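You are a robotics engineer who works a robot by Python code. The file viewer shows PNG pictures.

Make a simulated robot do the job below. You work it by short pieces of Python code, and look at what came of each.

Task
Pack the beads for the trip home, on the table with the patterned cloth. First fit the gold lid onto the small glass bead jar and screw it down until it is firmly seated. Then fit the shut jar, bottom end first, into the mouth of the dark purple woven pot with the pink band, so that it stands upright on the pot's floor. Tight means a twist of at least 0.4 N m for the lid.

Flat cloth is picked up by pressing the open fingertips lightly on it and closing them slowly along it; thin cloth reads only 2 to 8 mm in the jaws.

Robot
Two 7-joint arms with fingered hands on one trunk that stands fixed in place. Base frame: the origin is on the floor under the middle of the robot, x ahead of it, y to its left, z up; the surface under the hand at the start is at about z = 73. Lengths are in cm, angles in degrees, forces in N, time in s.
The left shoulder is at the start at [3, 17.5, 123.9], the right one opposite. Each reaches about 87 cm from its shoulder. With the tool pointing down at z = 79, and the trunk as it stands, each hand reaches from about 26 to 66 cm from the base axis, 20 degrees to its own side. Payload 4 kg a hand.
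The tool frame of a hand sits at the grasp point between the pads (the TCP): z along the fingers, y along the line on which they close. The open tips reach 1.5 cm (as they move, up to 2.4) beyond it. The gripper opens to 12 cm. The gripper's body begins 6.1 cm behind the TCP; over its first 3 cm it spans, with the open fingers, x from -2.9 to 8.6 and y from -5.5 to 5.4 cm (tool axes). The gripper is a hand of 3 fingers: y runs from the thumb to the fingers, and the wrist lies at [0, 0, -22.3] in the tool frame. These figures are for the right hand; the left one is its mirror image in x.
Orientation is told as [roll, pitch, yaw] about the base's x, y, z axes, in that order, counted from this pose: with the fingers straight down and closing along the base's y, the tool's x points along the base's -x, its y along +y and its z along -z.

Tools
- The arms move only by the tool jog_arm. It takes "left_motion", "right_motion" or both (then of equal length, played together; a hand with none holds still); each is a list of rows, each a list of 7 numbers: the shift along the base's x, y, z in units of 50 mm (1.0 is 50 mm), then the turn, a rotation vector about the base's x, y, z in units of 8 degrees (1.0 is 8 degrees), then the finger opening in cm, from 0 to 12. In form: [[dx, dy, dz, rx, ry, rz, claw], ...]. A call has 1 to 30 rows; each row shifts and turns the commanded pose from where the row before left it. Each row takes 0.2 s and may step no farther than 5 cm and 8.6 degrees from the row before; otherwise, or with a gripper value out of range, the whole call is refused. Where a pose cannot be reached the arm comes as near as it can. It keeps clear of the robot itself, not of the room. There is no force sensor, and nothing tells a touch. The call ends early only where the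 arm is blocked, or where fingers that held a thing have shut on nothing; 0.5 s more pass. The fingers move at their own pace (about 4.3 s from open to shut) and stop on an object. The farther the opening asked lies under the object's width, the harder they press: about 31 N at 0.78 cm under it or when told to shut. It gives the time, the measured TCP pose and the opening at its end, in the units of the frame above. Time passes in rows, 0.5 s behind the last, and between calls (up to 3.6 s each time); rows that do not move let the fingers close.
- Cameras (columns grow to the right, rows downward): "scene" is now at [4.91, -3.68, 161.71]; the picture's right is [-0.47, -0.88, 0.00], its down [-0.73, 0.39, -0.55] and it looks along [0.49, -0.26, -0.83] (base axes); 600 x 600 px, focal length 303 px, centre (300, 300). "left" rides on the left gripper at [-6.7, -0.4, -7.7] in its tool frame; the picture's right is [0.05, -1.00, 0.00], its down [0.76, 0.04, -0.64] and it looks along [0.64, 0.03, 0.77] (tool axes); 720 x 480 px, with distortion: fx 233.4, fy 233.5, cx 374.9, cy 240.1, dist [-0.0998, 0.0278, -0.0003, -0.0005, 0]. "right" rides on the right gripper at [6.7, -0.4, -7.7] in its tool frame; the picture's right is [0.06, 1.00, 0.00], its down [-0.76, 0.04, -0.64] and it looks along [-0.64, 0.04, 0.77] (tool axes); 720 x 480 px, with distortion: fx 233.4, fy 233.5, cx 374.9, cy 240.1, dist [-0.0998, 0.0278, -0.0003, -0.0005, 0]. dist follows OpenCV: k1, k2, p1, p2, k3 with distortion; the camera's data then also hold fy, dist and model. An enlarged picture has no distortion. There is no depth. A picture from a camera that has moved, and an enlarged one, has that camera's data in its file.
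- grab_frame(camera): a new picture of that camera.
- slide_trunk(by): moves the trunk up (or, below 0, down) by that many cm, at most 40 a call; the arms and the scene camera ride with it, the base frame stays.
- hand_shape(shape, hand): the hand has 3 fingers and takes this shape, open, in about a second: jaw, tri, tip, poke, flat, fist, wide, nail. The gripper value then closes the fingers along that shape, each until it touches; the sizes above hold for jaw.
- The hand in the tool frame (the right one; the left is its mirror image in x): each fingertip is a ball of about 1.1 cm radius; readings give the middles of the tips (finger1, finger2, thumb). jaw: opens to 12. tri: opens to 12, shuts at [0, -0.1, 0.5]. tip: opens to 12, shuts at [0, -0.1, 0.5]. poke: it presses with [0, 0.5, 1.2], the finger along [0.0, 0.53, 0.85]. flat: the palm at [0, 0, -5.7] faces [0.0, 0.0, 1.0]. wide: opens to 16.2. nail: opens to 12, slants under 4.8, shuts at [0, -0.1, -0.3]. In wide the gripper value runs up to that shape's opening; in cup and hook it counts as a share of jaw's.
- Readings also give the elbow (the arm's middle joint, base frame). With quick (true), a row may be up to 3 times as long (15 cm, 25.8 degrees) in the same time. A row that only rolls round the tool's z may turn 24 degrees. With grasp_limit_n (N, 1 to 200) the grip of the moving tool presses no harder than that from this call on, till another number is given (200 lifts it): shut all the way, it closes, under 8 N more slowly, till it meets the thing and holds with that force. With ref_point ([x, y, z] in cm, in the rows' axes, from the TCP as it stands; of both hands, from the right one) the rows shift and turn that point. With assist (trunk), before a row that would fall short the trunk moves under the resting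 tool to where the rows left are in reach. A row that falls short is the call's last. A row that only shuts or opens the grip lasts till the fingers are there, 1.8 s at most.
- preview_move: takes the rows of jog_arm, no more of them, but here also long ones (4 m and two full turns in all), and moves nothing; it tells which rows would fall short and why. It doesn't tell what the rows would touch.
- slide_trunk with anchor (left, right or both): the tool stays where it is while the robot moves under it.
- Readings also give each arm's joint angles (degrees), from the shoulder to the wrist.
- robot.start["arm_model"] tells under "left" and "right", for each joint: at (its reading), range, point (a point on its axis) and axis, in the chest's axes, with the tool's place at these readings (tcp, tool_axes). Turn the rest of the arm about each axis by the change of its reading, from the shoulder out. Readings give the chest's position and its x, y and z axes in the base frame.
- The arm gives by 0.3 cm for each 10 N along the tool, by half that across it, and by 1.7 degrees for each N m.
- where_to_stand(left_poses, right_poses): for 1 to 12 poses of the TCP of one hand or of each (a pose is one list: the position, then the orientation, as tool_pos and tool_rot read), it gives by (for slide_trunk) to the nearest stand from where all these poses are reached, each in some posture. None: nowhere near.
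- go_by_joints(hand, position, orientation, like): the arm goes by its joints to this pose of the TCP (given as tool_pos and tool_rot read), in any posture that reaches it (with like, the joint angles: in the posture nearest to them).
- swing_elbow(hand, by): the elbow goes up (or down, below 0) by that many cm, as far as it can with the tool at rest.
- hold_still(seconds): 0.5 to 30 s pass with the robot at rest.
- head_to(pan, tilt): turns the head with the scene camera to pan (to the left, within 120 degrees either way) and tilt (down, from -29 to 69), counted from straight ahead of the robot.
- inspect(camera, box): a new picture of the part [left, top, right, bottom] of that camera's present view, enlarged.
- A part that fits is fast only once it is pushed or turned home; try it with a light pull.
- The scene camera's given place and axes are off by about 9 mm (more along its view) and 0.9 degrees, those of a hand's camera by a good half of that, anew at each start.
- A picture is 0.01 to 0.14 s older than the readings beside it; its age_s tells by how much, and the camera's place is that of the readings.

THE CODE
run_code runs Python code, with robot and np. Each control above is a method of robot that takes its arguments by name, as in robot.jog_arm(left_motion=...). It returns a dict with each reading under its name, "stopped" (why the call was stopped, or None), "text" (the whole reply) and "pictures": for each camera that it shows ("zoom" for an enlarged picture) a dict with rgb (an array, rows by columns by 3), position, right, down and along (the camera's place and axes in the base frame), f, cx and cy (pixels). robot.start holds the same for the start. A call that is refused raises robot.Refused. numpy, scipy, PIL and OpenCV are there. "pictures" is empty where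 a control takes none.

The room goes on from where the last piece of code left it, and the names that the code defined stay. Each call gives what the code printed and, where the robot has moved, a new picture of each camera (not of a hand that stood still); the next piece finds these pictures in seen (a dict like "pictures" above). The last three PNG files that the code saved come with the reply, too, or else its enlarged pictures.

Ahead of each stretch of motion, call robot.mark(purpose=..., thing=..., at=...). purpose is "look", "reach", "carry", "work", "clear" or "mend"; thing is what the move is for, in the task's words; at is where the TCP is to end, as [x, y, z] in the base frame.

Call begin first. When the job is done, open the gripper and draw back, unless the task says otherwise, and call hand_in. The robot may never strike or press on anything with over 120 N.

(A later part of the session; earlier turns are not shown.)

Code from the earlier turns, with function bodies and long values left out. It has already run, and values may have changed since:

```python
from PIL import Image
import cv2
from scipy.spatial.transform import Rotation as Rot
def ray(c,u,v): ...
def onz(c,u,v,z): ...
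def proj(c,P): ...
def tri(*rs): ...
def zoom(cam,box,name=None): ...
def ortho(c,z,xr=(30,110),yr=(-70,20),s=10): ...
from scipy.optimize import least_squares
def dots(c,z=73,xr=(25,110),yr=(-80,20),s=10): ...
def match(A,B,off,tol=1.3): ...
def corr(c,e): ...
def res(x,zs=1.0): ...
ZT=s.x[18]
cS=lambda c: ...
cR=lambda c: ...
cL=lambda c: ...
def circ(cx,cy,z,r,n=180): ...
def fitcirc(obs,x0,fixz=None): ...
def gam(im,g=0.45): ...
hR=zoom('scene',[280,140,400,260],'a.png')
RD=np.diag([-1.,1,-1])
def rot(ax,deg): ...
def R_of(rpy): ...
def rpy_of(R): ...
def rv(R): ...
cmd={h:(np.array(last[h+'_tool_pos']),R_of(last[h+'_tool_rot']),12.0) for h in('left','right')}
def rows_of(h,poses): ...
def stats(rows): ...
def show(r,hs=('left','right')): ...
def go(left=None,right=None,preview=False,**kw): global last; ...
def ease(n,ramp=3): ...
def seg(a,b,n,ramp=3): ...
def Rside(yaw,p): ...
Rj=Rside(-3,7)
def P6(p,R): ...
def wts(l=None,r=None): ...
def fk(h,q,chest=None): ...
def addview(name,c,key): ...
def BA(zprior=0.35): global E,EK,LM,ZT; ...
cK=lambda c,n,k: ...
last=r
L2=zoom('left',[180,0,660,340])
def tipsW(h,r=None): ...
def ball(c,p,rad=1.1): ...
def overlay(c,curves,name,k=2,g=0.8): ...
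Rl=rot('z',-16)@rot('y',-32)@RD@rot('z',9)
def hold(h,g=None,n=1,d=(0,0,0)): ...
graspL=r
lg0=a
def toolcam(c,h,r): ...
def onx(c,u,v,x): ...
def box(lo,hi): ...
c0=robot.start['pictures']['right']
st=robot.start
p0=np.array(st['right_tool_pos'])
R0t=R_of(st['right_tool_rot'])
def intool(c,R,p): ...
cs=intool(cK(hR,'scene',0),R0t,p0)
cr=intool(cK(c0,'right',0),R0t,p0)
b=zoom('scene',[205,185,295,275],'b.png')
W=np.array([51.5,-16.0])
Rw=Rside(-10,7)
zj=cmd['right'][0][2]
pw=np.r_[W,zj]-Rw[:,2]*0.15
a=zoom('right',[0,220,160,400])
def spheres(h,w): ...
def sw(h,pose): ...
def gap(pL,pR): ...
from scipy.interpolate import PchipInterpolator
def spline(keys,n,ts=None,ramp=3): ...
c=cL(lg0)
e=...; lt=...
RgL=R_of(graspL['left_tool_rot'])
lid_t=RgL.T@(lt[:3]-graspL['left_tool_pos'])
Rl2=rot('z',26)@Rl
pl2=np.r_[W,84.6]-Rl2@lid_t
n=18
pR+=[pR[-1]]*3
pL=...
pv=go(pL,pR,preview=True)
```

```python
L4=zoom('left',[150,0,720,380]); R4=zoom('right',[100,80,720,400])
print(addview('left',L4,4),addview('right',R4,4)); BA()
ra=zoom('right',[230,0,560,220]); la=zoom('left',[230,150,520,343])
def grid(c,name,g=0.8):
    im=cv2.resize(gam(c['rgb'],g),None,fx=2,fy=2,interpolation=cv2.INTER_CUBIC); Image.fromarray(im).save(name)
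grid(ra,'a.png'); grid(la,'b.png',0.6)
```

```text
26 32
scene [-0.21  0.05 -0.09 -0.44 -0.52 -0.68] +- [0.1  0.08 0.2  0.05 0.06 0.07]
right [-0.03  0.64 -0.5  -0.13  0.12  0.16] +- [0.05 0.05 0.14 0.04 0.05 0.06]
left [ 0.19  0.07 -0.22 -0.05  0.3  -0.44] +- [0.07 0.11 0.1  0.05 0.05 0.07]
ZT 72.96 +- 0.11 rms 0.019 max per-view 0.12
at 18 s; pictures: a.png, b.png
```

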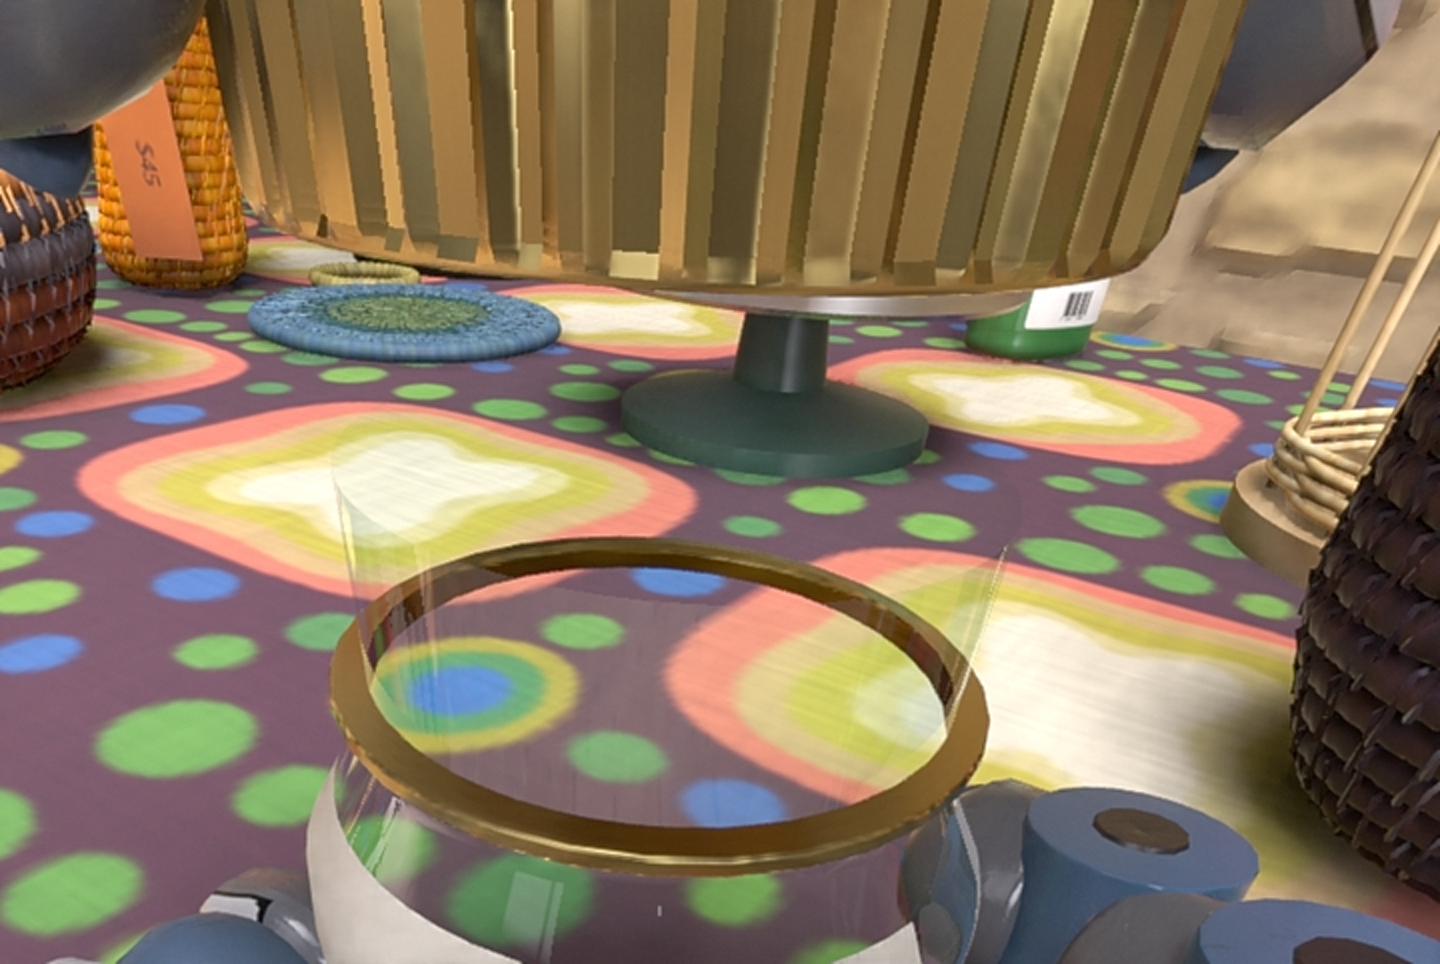

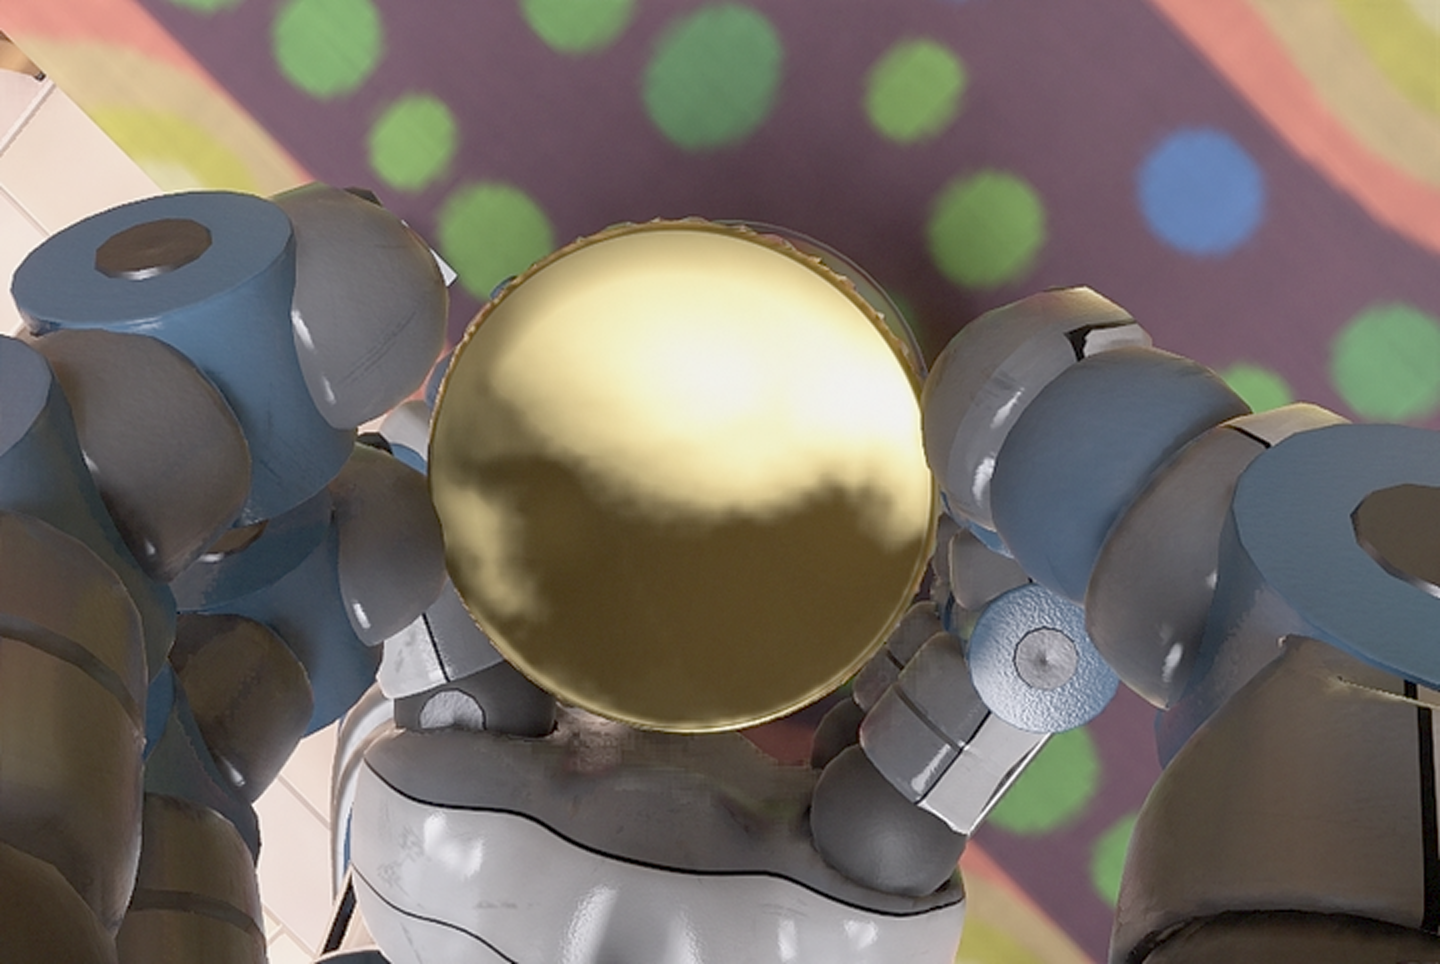

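```python
def axis_of(a,b): return rot('x',a+1e-9)@rot('y',b+1e-9)@np.array([0,0,1.])
def circ3(c,n,r,k=120):
    a=np.cross(n,[0,1,0.01]); a/=np.linalg.norm(a); b=np.cross(n,a); t=np.linspace(0,2*np.pi,k)[:,None]; return c+r*(a*np.cos(t)+b*np.sin(t))
def d_circ(o,d,c,n,r):
    P=circ3(c,n,r,1500)-o; dist=np.linalg.norm(np.cross(P,d),axis=1).min()
    q=o+d*((c-o)@n)/(d@n); return dist*np.sign(np.linalg.norm(q-c)-r)
def d_axis(o,d,c,n):
    m=np.cross(d,n); return abs((c-o)@m)/np.linalg.norm(m)
cr=cK(ra,'right',4); cl=cK(la,'left',4)
rr=lambda c,p:ray(c,p[0]/2,p[1]/2)
side=[(208,20),(248,205),(1243,2),(1168,228)]
bot=[(290,238),(400,260),(520,279),(640,290),(780,295),(900,295),(1020,288),(1100,279)]
ribs=[((383,2),(403,225)),((510,2),(518,230)),((668,2),(660,250)),((692,2),(685,250)),((845,2),(820,260)),((1038,2),(995,255)),((1135,2),(1080,215))]
top=[(429,470),(934,520),(675,224),(700,733),(850,296),(510,668),(510,290),(865,665)]
def f(x):
    n=axis_of(*x[3:5]); r=[d_axis(*rr(cr,p),x[:3],n)-2.75 for p in side]+[d_circ(*rr(cr,p),x[:3],n,2.70) for p in bot]
    for a,b in ribs:
        m=np.cross(rr(cr,a)[1],rr(cr,b)[1]); r.append(m@n/np.linalg.norm(m))
    return r
s=least_squares(f,[51.5,-16,83.2,0,0]); print('lid bottom',s.x,np.std(s.fun)); lidx=s.x
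n=axis_of(*lidx[3:5])
s=least_squares(lambda x:[d_circ(*rr(cl,p),x,n,2.70) for p in top],[51.5,-16,84.6]); print('lid top by left cam',s.x,np.std(s.fun),'by right',lidx[:3]+1.41*n)
rp_=[(331,685),(989,725),(620,536),(700,876),(400,585),(880,590),(420,815),(900,830),(520,546),(760,547),(560,865),(810,862)]
neck=[(338,495),(368,670),(1006,548),(955,715)]
def f(x):
    n=axis_of(*x[3:5]); return [d_circ(*rr(cr,p),x[:3],n,2.65)-0.09 for p in rp_]+[d_axis(*rr(cr,p),x[:3],n)-x[5] for p in neck]
s=least_squares(f,[51.5,-16,80.2,0,0,2.4]); print('ring',s.x,np.std(s.fun)); ringx=s.x
rb=zoom('right',[220,70,540,330]); c=cK(rb,'right',4); nj=axis_of(*ringx[3:5])
overlay(c,[circ3(ringx[:3],nj,2.74),circ3(ringx[:3]+1.45*nj,nj,ringx[5]),circ3(ringx[:3]-6.85*nj,nj,3.12),circ3(ringx[:3]-1.3*nj,nj,3.12)],'a.png')
print(cr['position'])
```

```text
lid bottom [ 51.57 -15.98  83.03  -1.32   1.86] 0.02469186267243465
lid top by left cam [ 51.49 -15.91  84.41] 0.018835422385350825 by right [ 51.61 -15.95  84.43]
ring [ 51.43 -15.92  80.21  -0.97  -1.64   2.42] 0.013288108094945258
[ 43.88 -14.17  83.79]
at 18 s; pictures: a.png
```

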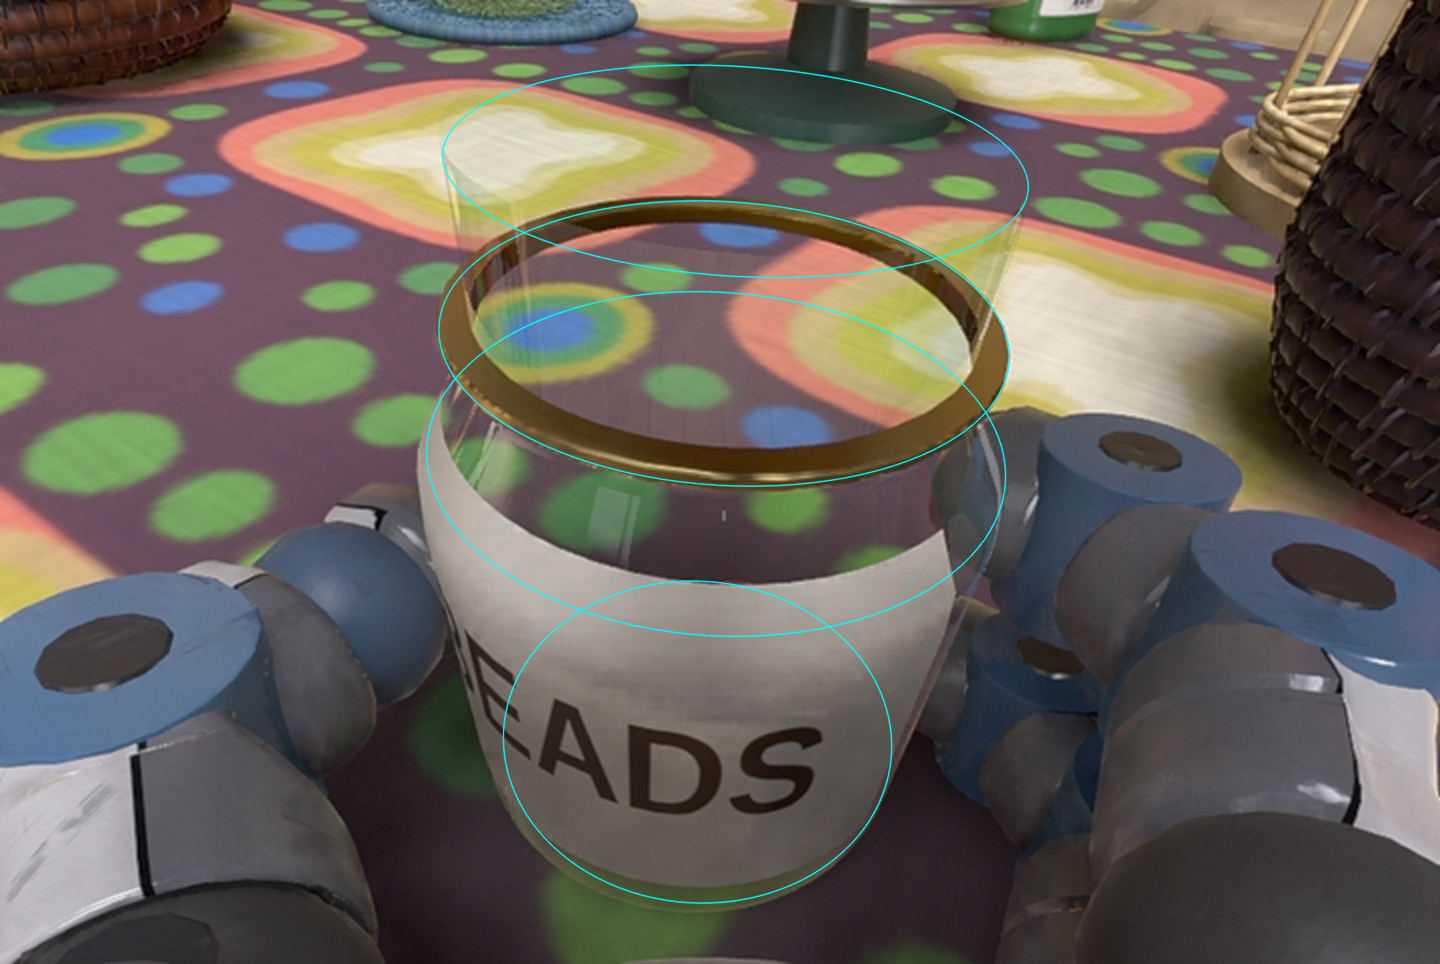

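```python
lb=np.array([51.52,-15.96,83.02])
dR=Rot.from_rotvec(np.radians([0.8,-2.3,0])).as_matrix()
def lidpose(z): return (np.array([51.41,-15.91,z])+dR@(cmd['left'][0]-lb),dR@cmd['left'][1],4.55)
pL=seg(cmd['left'],lidpose(82.1),2)+[lidpose(z) for z in(81.75,81.45,81.2,81.0,80.85)]
robot.mark(purpose='carry',thing='gold lid',at=[*map(float,pL[-1][0])])
r=go(pL); show(r,['right'])
ra=zoom('right',[230,0,560,220]); la=zoom('left',[230,150,520,343]); grid(la,'b.png',0.6)
cr=cK(ra,'right',4); overlay(cr,[circ(51.41,-15.91,80.85,2.72),circ(51.41,-15.91,82.26,2.72)],'a.png')
```

```text
{'left_motion': (7, np.float64(0.47), np.float64(1.22))}
t 20.0 stopped None chest [0.02, -0.1, 99.9]
left [52.02, -16.15, 83.28] [6.8, -33.7, -1.5] w 4.57 err [0.22 0.17 0.05] [ 0.19  0.14 -0.26]
   tips [[-1.51, 3.12, 0.49], [1.55, 3.74, 0.53], [0.06, -3.43, 0.42]] q [-65.8, 66.9, -34.4, 87.1, -22.9, 29.0, 156.1] elbow [18.07, -5.28, 119.4]
t 20.0 stopped None chest [0.02, -0.1, 99.9]
right [51.4, -15.91, 76.23] [-1.9, 83.1, 168.4] w 5.68 err [ 0.05  0.06 -0.14] [ 0.21 -0.14  0.29]
   tips [[1.56, 3.85, 0.38], [-1.51, 3.98, 0.49], [0.04, -3.9, 0.27]] q [34.9, 75.5, 26.8, 128.6, -13.4, -102.1, 40.1] elbow [31.09, -35.74, 98.83]
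at 20 s; pictures: scene, left, b.png, a.png
```

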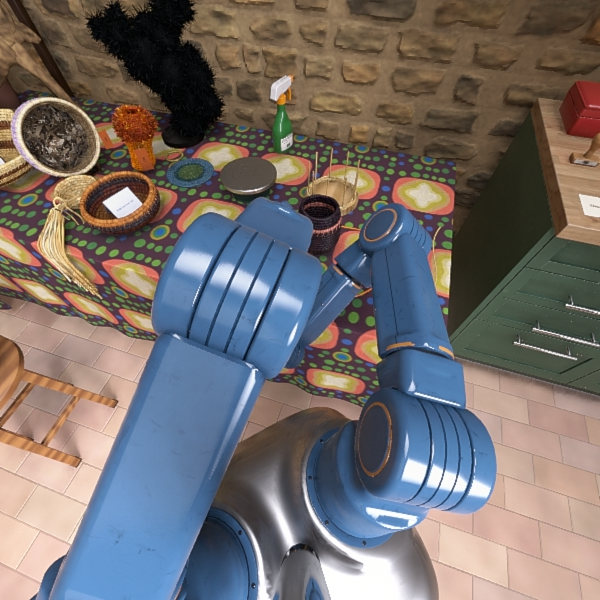

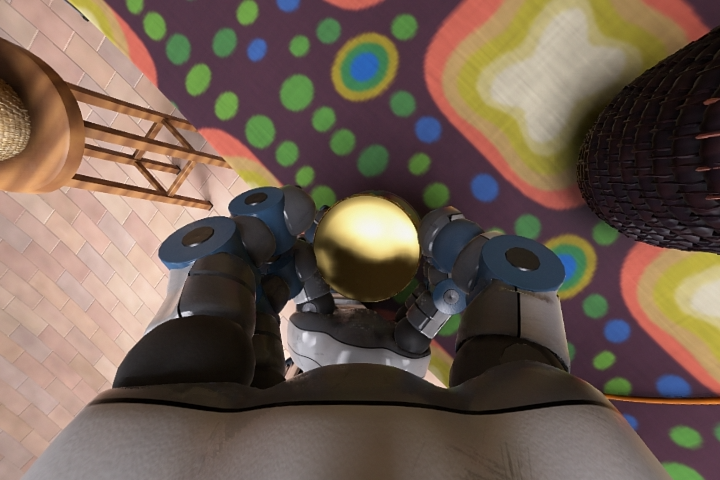

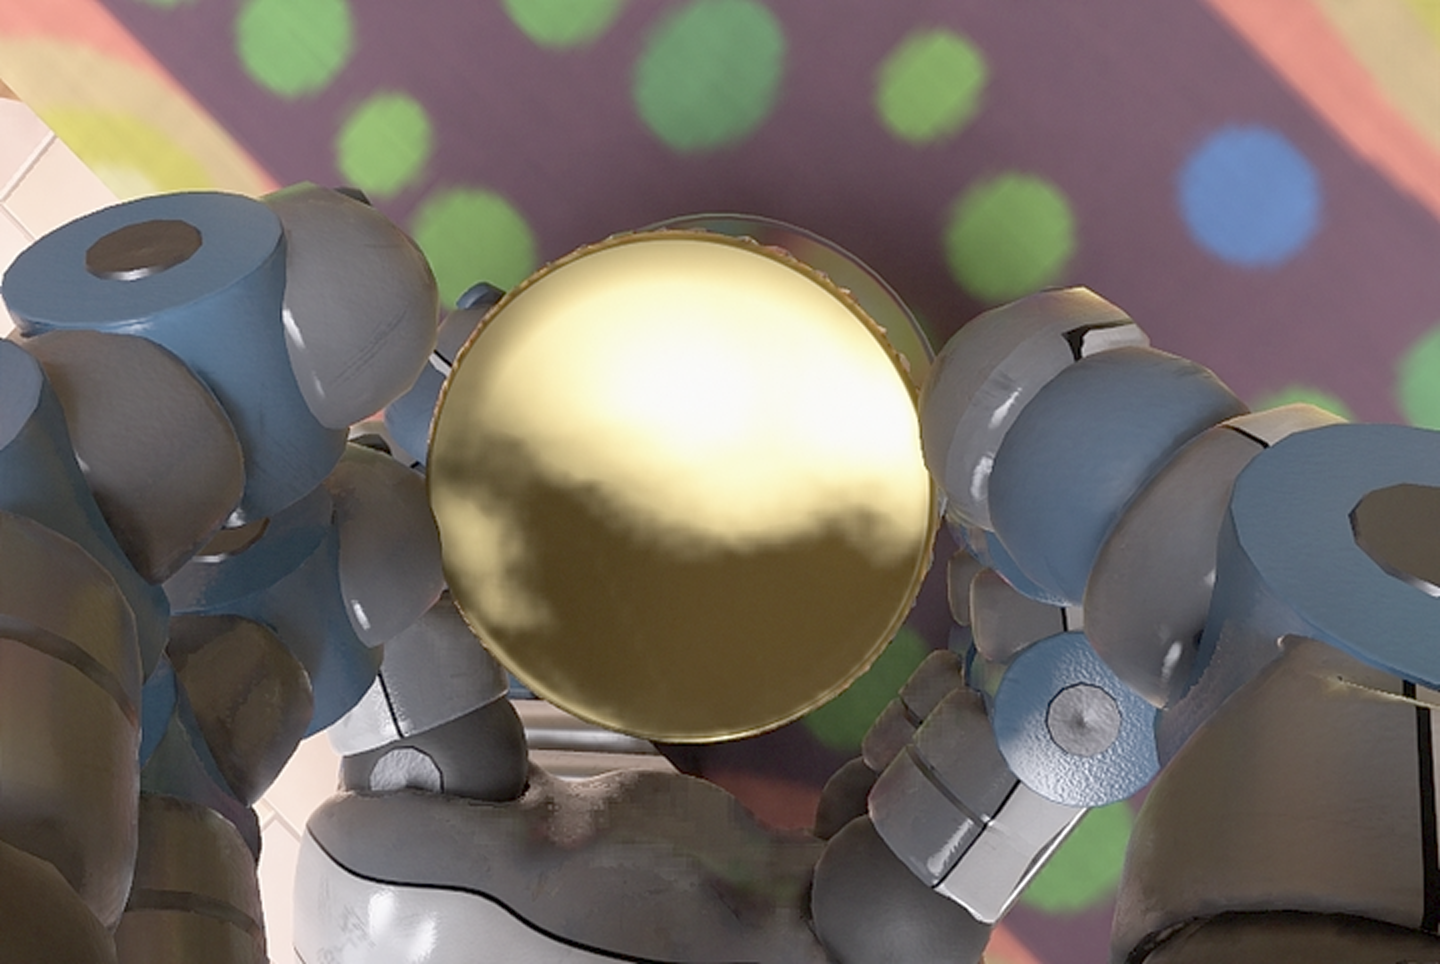

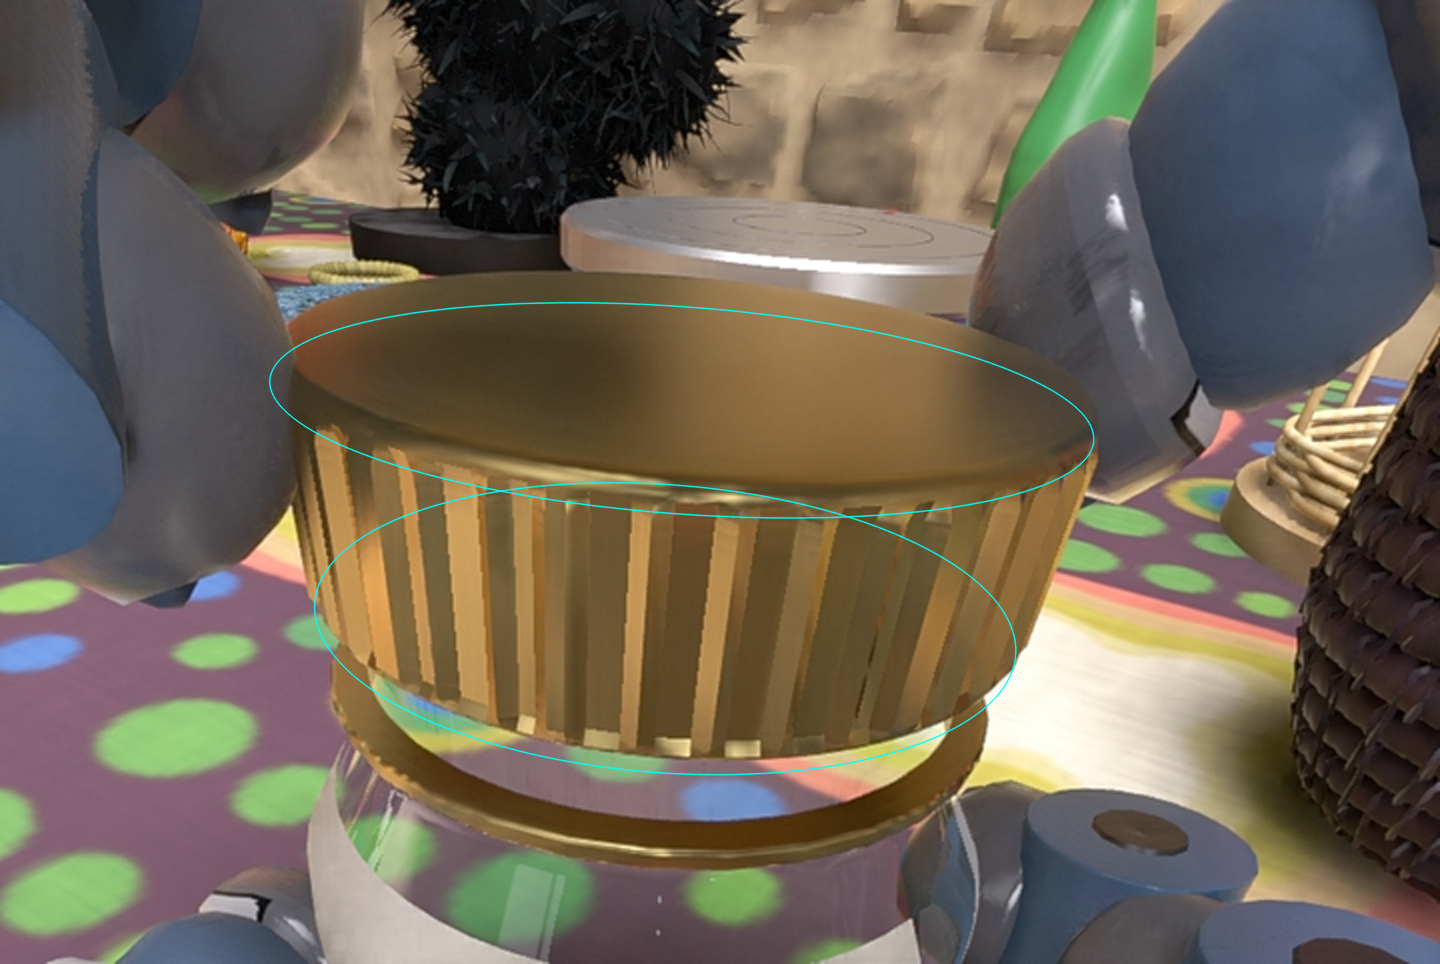

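```python
AX=np.array([51.41,-15.91])
def Rtop(yaw): return rot('z',yaw+1e-9)@RD
def toppose(yaw,z,g,off=(0,-0.1,0),d=(0,0,0)):
    R=Rtop(yaw); return (np.r_[AX,z]-R@np.array(off)+np.array(d),R,g)
a=(cmd['left'][0]+[-0.12,-0.06,-0.2],cmd['left'][1],4.55); b=(a[0],a[1],6.8)
end=toppose(32,82.0,6.8)
pL=[a,b]+seg(b,end,9)
print([round(gap(p,cmd['right']),1) for p in pL])
print([(y,round(gap(toppose(y,81.8,5.2),cmd['right']),1)) for y in range(30,-290,-20)])
pv=go(pL,preview=True)
if pv['text'].startswith('every row') and min(gap(p,cmd['right']) for p in pL)>0.3:
    robot.mark(purpose='reach',thing='gold lid',at=[*map(float,end[0])])
    r=go(pL); show(r,['right'])
    ra=zoom('right',[230,0,560,220]); la=zoom('left',[230,150,520,343])
    overlay(cL(la),[circ(*AX,82.15,2.72)],'b.png',g=0.6)
    cr=cK(ra,'right',4); overlay(cr,[circ(*AX,80.7,2.72),circ(*AX,82.15,2.72)],'a.png')
```

```text
[np.float64(1.6), np.float64(1.6), np.float64(1.7), np.float64(1.8), np.float64(2.0), np.float64(2.0), np.float64(1.9), np.float64(1.8), np.float64(1.6), np.float64(1.5), np.float64(1.4)]
[(30, np.float64(1.6)), (10, np.float64(1.4)), (-10, np.float64(1.2)), (-30, np.float64(1.3)), (-50, np.float64(1.6)), (-70, np.float64(1.5)), (-90, np.float64(0.1)), (-110, np.float64(-0.1)), (-130, np.float64(1.2)), (-150, np.float64(1.3)), (-170, np.float64(1.1)), (-190, np.float64(1.2)), (-210, np.float64(1.2)), (-230, np.float64(1.2)), (-250, np.float64(0.2)), (-270, np.float64(-0.5))]
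{'left_motion': (11, np.float64(0.24), np.float64(6.58))}
every row is in reach
left fingertips at the last pose, as now bent (base frame): [[50.9, -12.3, 81.5], [48.1, -13.5, 81.5], [53.2, -18.7, 81.6]]
{'left_motion': (11, np.float64(0.24), np.float64(6.58))}
t 23.5 stopped None chest [0.03, -0.1, 99.9]
left [51.27, -15.88, 81.93] [-0.1, -0.1, 31.9] w 6.81 err [-0.09 -0.05 -0.07] [-0.03 -0.14 -0.1 ]
   tips [[-1.45, 4.42, 0.48], [1.52, 4.5, 0.48], [0.05, -4.58, 0.3]] q [-43.3, 69.3, -18.6, 61.3, 1.1, 62.1, 156.0] elbow [27.53, 0.54, 115.38]
t 23.5 stopped None chest [0.03, -0.1, 99.9]
right [51.39, -15.89, 76.24] [-1.3, 83.1, 168.6] w 5.68 err [ 0.04  0.08 -0.13] [ 0.14 -0.13 -0.11]
   tips [[1.56, 3.85, 0.38], [-1.51, 3.98, 0.49], [0.04, -3.9, 0.27]] q [34.9, 75.5, 26.8, 128.6, -13.4, -102.2, 40.1] elbow [31.09, -35.74, 98.83]
at 23 s; pictures: scene, left, b.png, a.png
```

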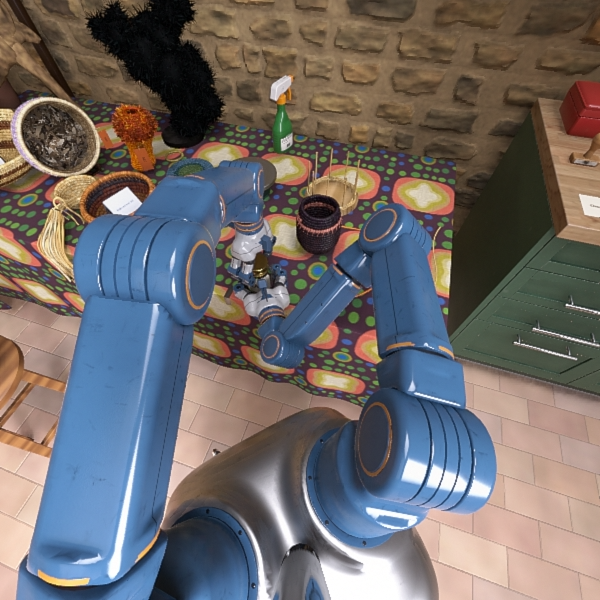

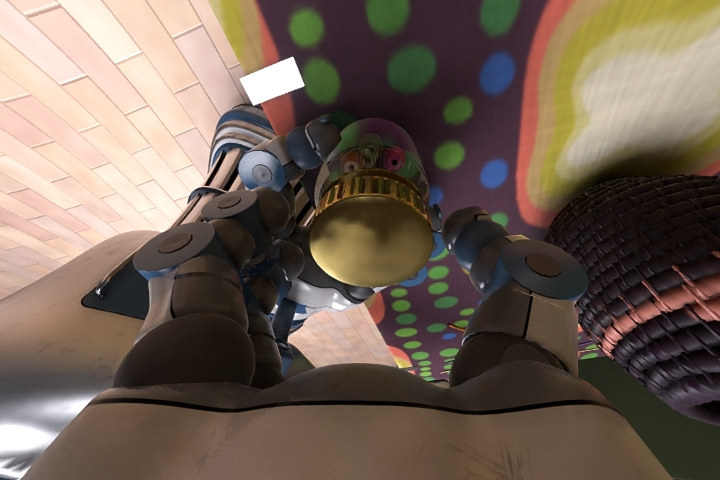

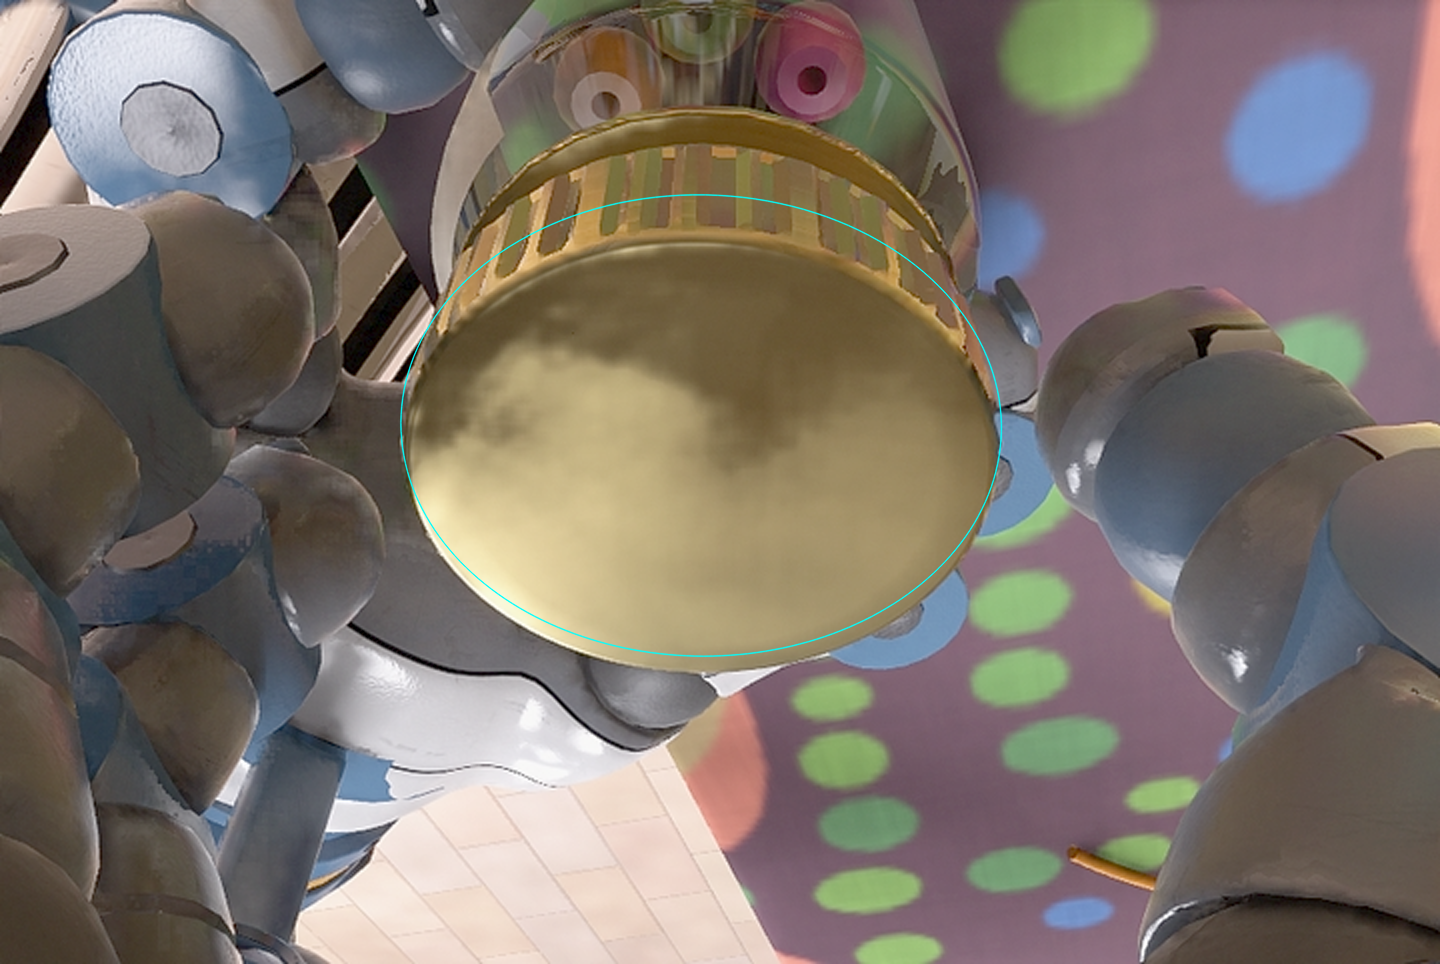

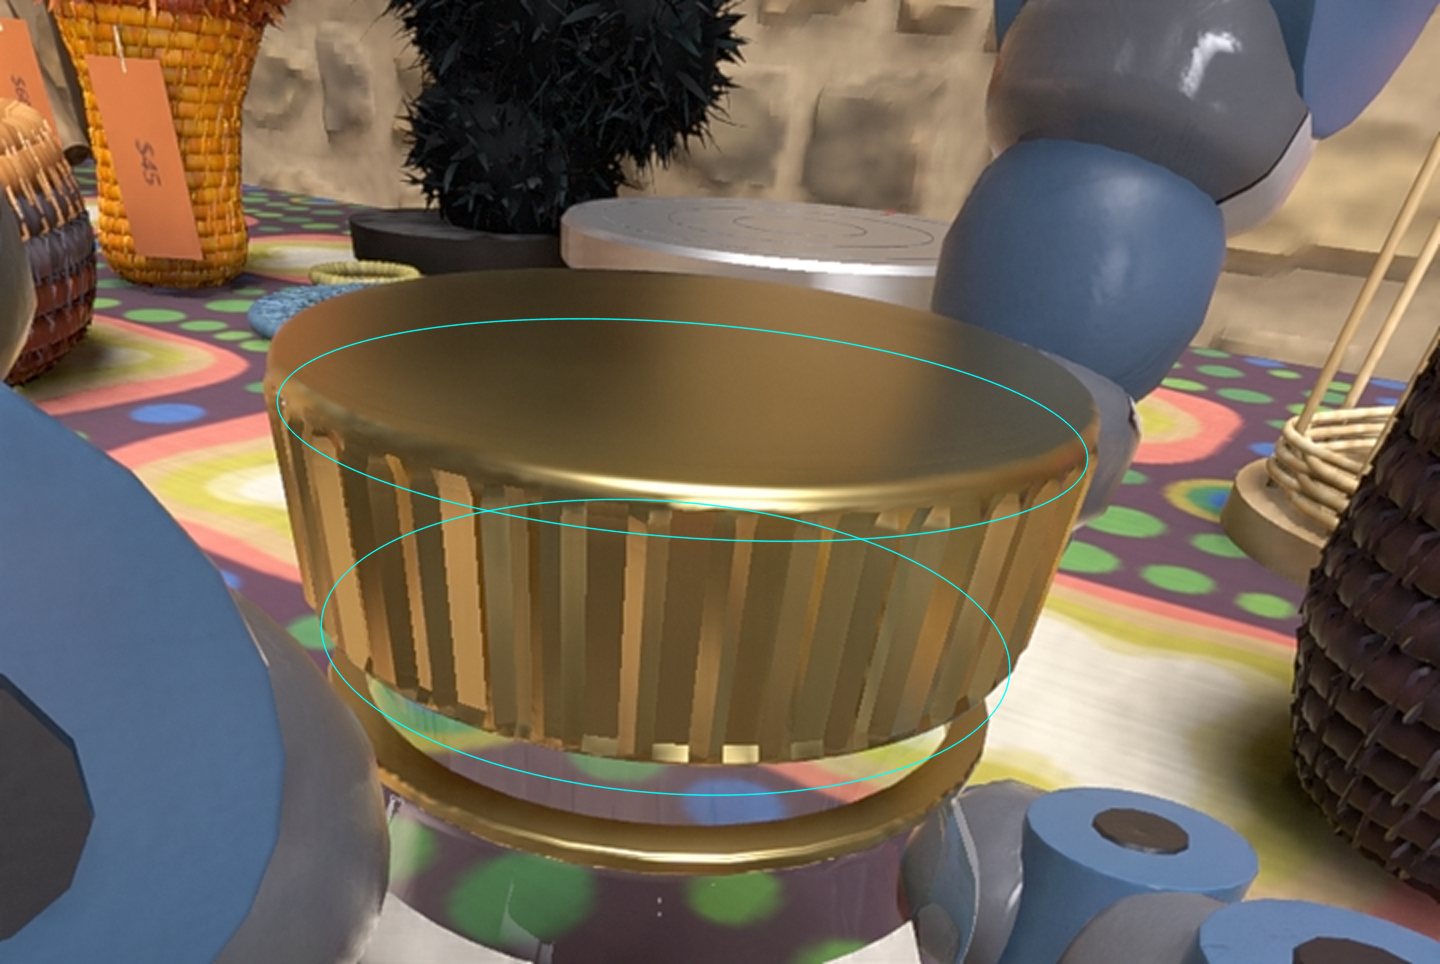

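```python
OFF=(0,0.22,0)
robot.mark(purpose='work',thing='gold lid',at=[*map(float,AX),81.7])
pL=[toppose(32,82.12,5.9,OFF),toppose(32,82.12,4.4,OFF)]
pL+=[toppose(32-110*t,82.04-0.14*t,4.4,OFF) for t in ease(15)]
r=go(pL); show(r,['right'])
def look():
    global ra,la
    ra=zoom('right',[230,40,560,300]); la=zoom('scene',[225,235,305,315],'b.png')
    cr=cK(ra,'right',4); 
    overlay(cr,[circ(*AX,z,2.72)[72:78] for z in(80.9,80.8,80.7,80.6,80.5,80.4,80.3)],'a.png')
look()
c=toolcam(robot.grab_frame(camera='left')['pictures']['left'],'left',last)
```

```text
{'left_motion': (17, np.float64(0.34), np.float64(8.46))}
t 28.1 stopped None chest [0.03, -0.1, 99.9]
left [51.25, -15.98, 81.81] [0.1, -0.1, -78.2] w 4.63 err [ 0.06 -0.02 -0.09] [-0.08 -0.12 -0.2 ]
   tips [[-1.56, 3.36, 0.39], [1.63, 3.39, 0.47], [-0.01, -3.44, 0.27]] q [-33.0, 68.1, 2.6, 61.1, -21.1, 64.0, 57.5] elbow [30.07, 4.11, 114.23]
t 28.1 stopped None chest [0.03, -0.1, 99.9]
right [51.34, -15.86, 76.24] [0.9, 83.0, 170.9] w 5.69 err [-0.01  0.11 -0.13] [-0.11  0.02  0.01]
   tips [[1.57, 3.75, 0.41], [-1.65, 3.91, 0.36], [-0.01, -4.02, 0.26]] q [34.7, 75.6, 26.8, 128.7, -13.1, -102.4, 39.8] elbow [31.05, -35.77, 98.94]
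at 28 s; pictures: scene, left, b.png, a.png
```

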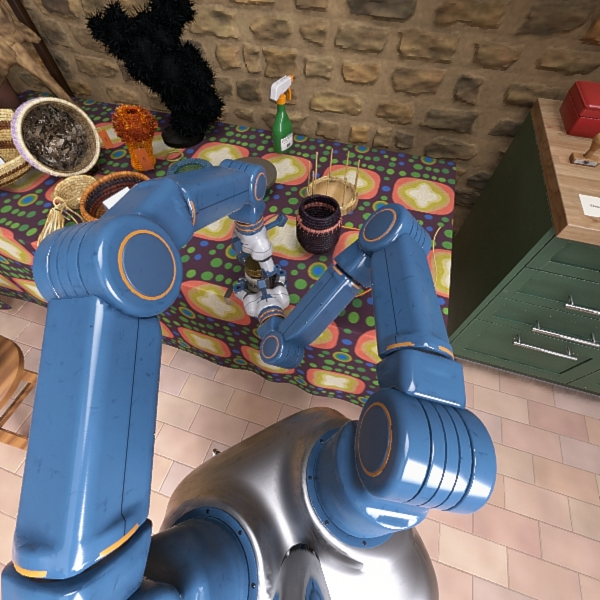

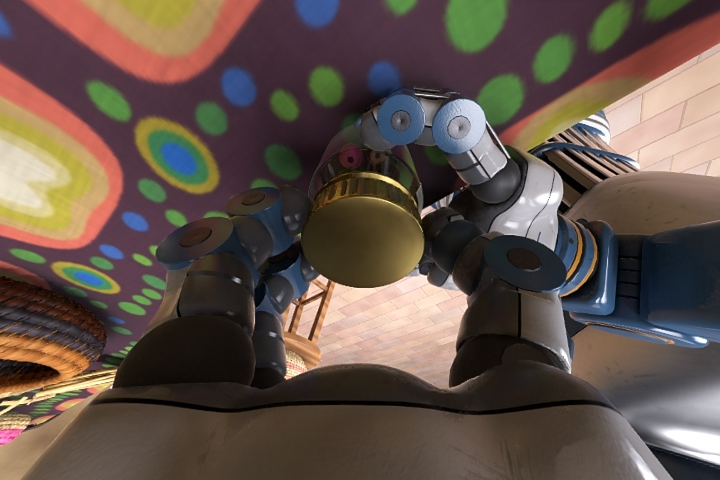

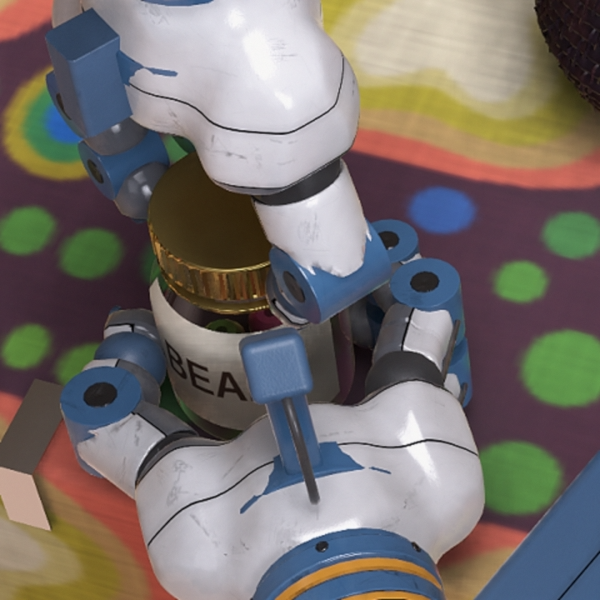

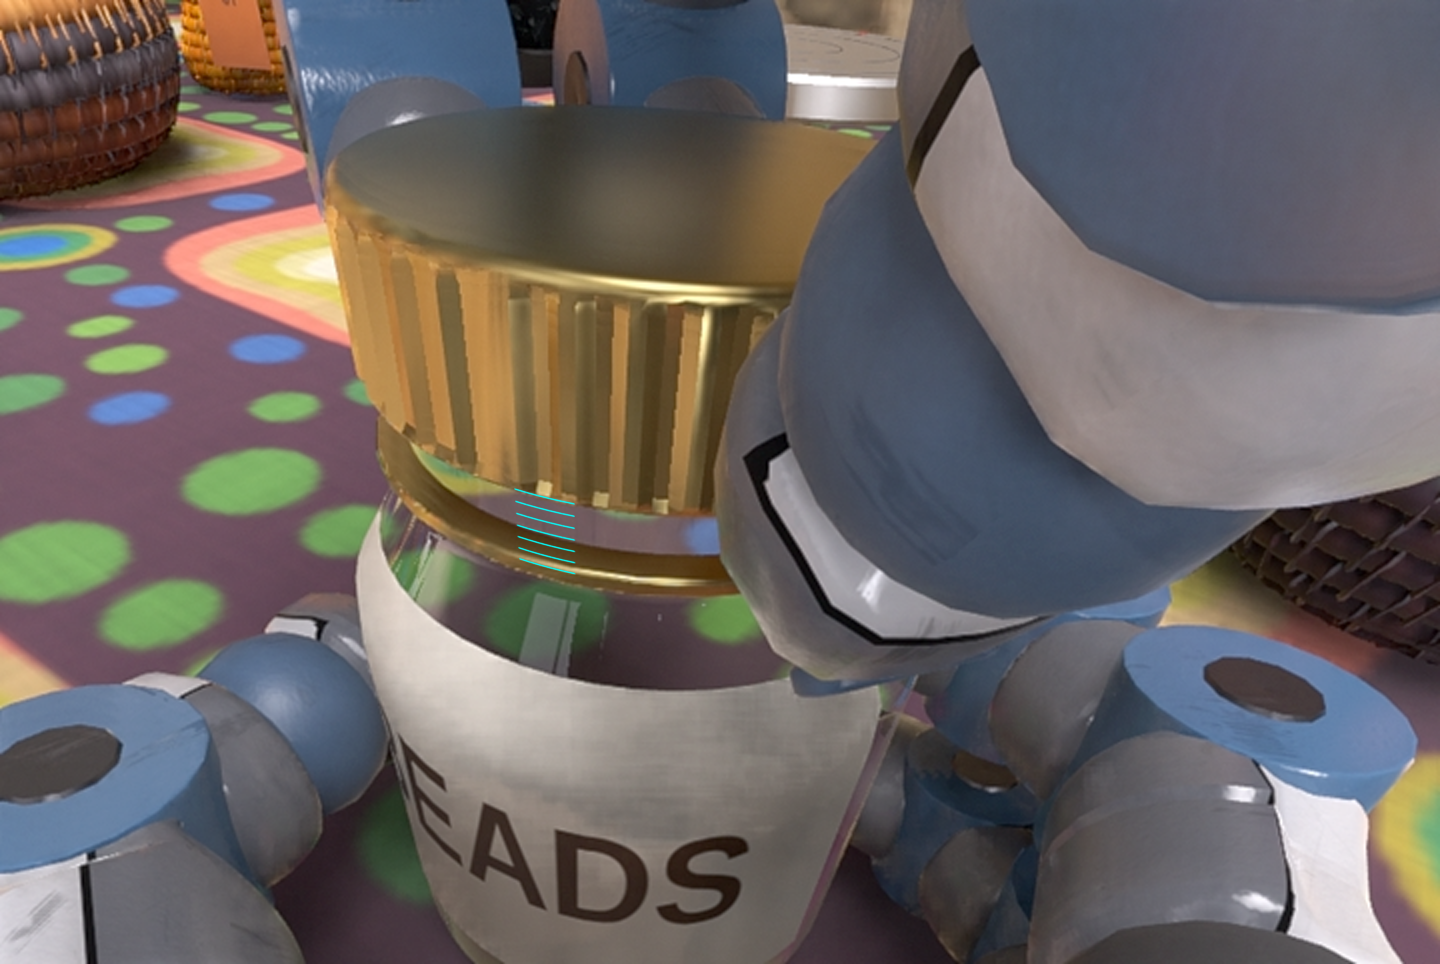

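```python
S5=zoom('scene',[200,150,420,370]); print(addview('scene',S5,5)); BA()
cs=cK(la,'scene',5); lf=cL(seen['left'])
p,e=tri(ray(cs,293,285),ray(lf,522,258)); print('thumb PIP cap',p,e,R_of(last['left_tool_rot']).T@(p-last['left_tool_pos']))
Rr=R_of(last['right_tool_rot']); pr=np.array(last['right_tool_pos']); ct=intool(cs,Rr,pr); c0s=intool(cK(hR,'scene',0),R0t,p0)
for nm,a,b in (('top edge +y',(309,364),(748,848)),('top edge -y',(248,370),(822,822)),('rear -y',(254,402),(805,750)),('rear +y',(314,394),(728,782))):
    p,e=tri(ray(ct,*a),ray(c0s,b[0]/2,b[1]/2)); print(nm,p,np.round(e,2))
for x in (7,7.3,7.6):
    for uv in ((241,340),(300,332)):
        p=onx(ct,*uv,x); w=pr+Rr@p; print(x,p,w,np.linalg.norm(w[:2]-AX).round(2))
```

```text
36
scene [-0.23  0.06 -0.07 -0.44 -0.51 -0.68] +- [0.09 0.07 0.19 0.05 0.06 0.07]
right [-0.03  0.64 -0.5  -0.13  0.12  0.16] +- [0.05 0.05 0.14 0.04 0.05 0.06]
left [ 0.2   0.07 -0.22 -0.05  0.3  -0.44] +- [0.07 0.11 0.1  0.05 0.05 0.07]
ZT 72.96 +- 0.11 rms 0.019 max per-view 0.12
thumb PIP cap [ 45.84 -16.63  83.72] [np.float64(0.9963027180174604), np.float64(0.9963027180174624)] [ 0.46 -5.43 -1.92]
top edge +y [  8.57   0.46 -10.15] [0.37 0.37]
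top edge -y [  8.75  -1.27 -10.12] [0.26 0.26]
rear -y [  7.79  -1.37 -10.87] [0.03 0.03]
rear +y [  7.56   0.36 -10.73] [0.11 0.11]
7 [ 7.   -1.16 -7.55] [ 45.   -13.55  84.11] 6.83
7 [ 7.    0.57 -7.82] [ 44.44 -15.2   84.14] 7.0
7.3 [ 7.3  -1.18 -7.85] [ 44.75 -13.49  84.44] 7.09
7.3 [ 7.3   0.54 -8.11] [ 44.2  -15.13  84.48] 7.26
7.6 [ 7.6  -1.19 -8.14] [ 44.5  -13.43  84.77] 7.34
7.6 [ 7.6   0.51 -8.41] [ 43.95 -15.06  84.81] 7.51
at 28 s; pictures: 093_zoom.png
```

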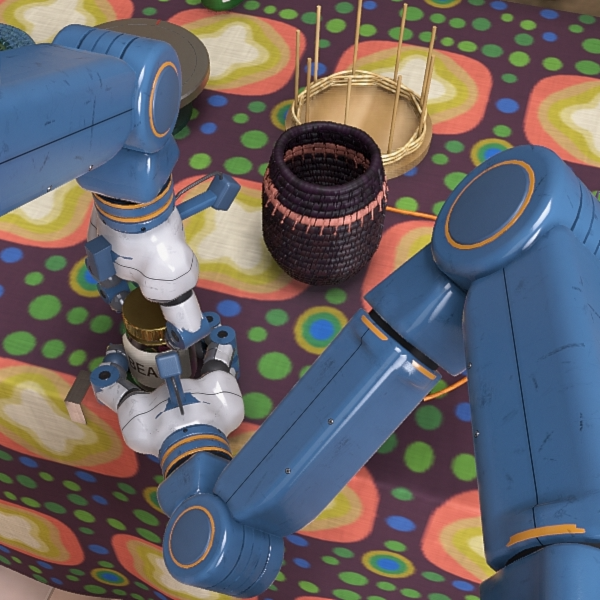

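```python
pL=[toppose(-78-156*t,81.85-0.2*t,4.4,OFF) for t in ease(21)]
r=go(pL); show(r,['right']); look()
```

```text
{'left_motion': (21, np.float64(0.05), np.float64(8.21))}
t 32.6 stopped None chest [0.01, -0.1, 99.81]
left [51.76, -15.81, 81.76] [0.2, -0.1, 126.6] w 4.63 err [ 0.17 -0.03  0.11] [-0.04  0.22  0.6 ]
   tips [[-1.35, 3.38, 0.38], [1.85, 3.26, 0.38], [-0.01, -3.44, 0.27]] q [-20.1, 72.1, 29.4, 59.7, -47.3, 72.2, -86.7] elbow [33.11, 7.75, 111.13]
t 32.6 stopped None chest [0.01, -0.1, 99.81]
right [51.38, -15.99, 76.21] [-1.2, 83.1, 168.2] w 5.69 err [ 0.03 -0.02 -0.16] [ 0.12 -0.13 -0.61]
   tips [[1.57, 3.75, 0.41], [-1.5, 3.96, 0.35], [0.03, -4.1, 0.29]] q [34.8, 75.7, 27.2, 128.5, -12.7, -102.7, 39.9] elbow [31.22, -35.71, 98.78]
at 33 s; pictures: scene, left, b.png, a.png
```

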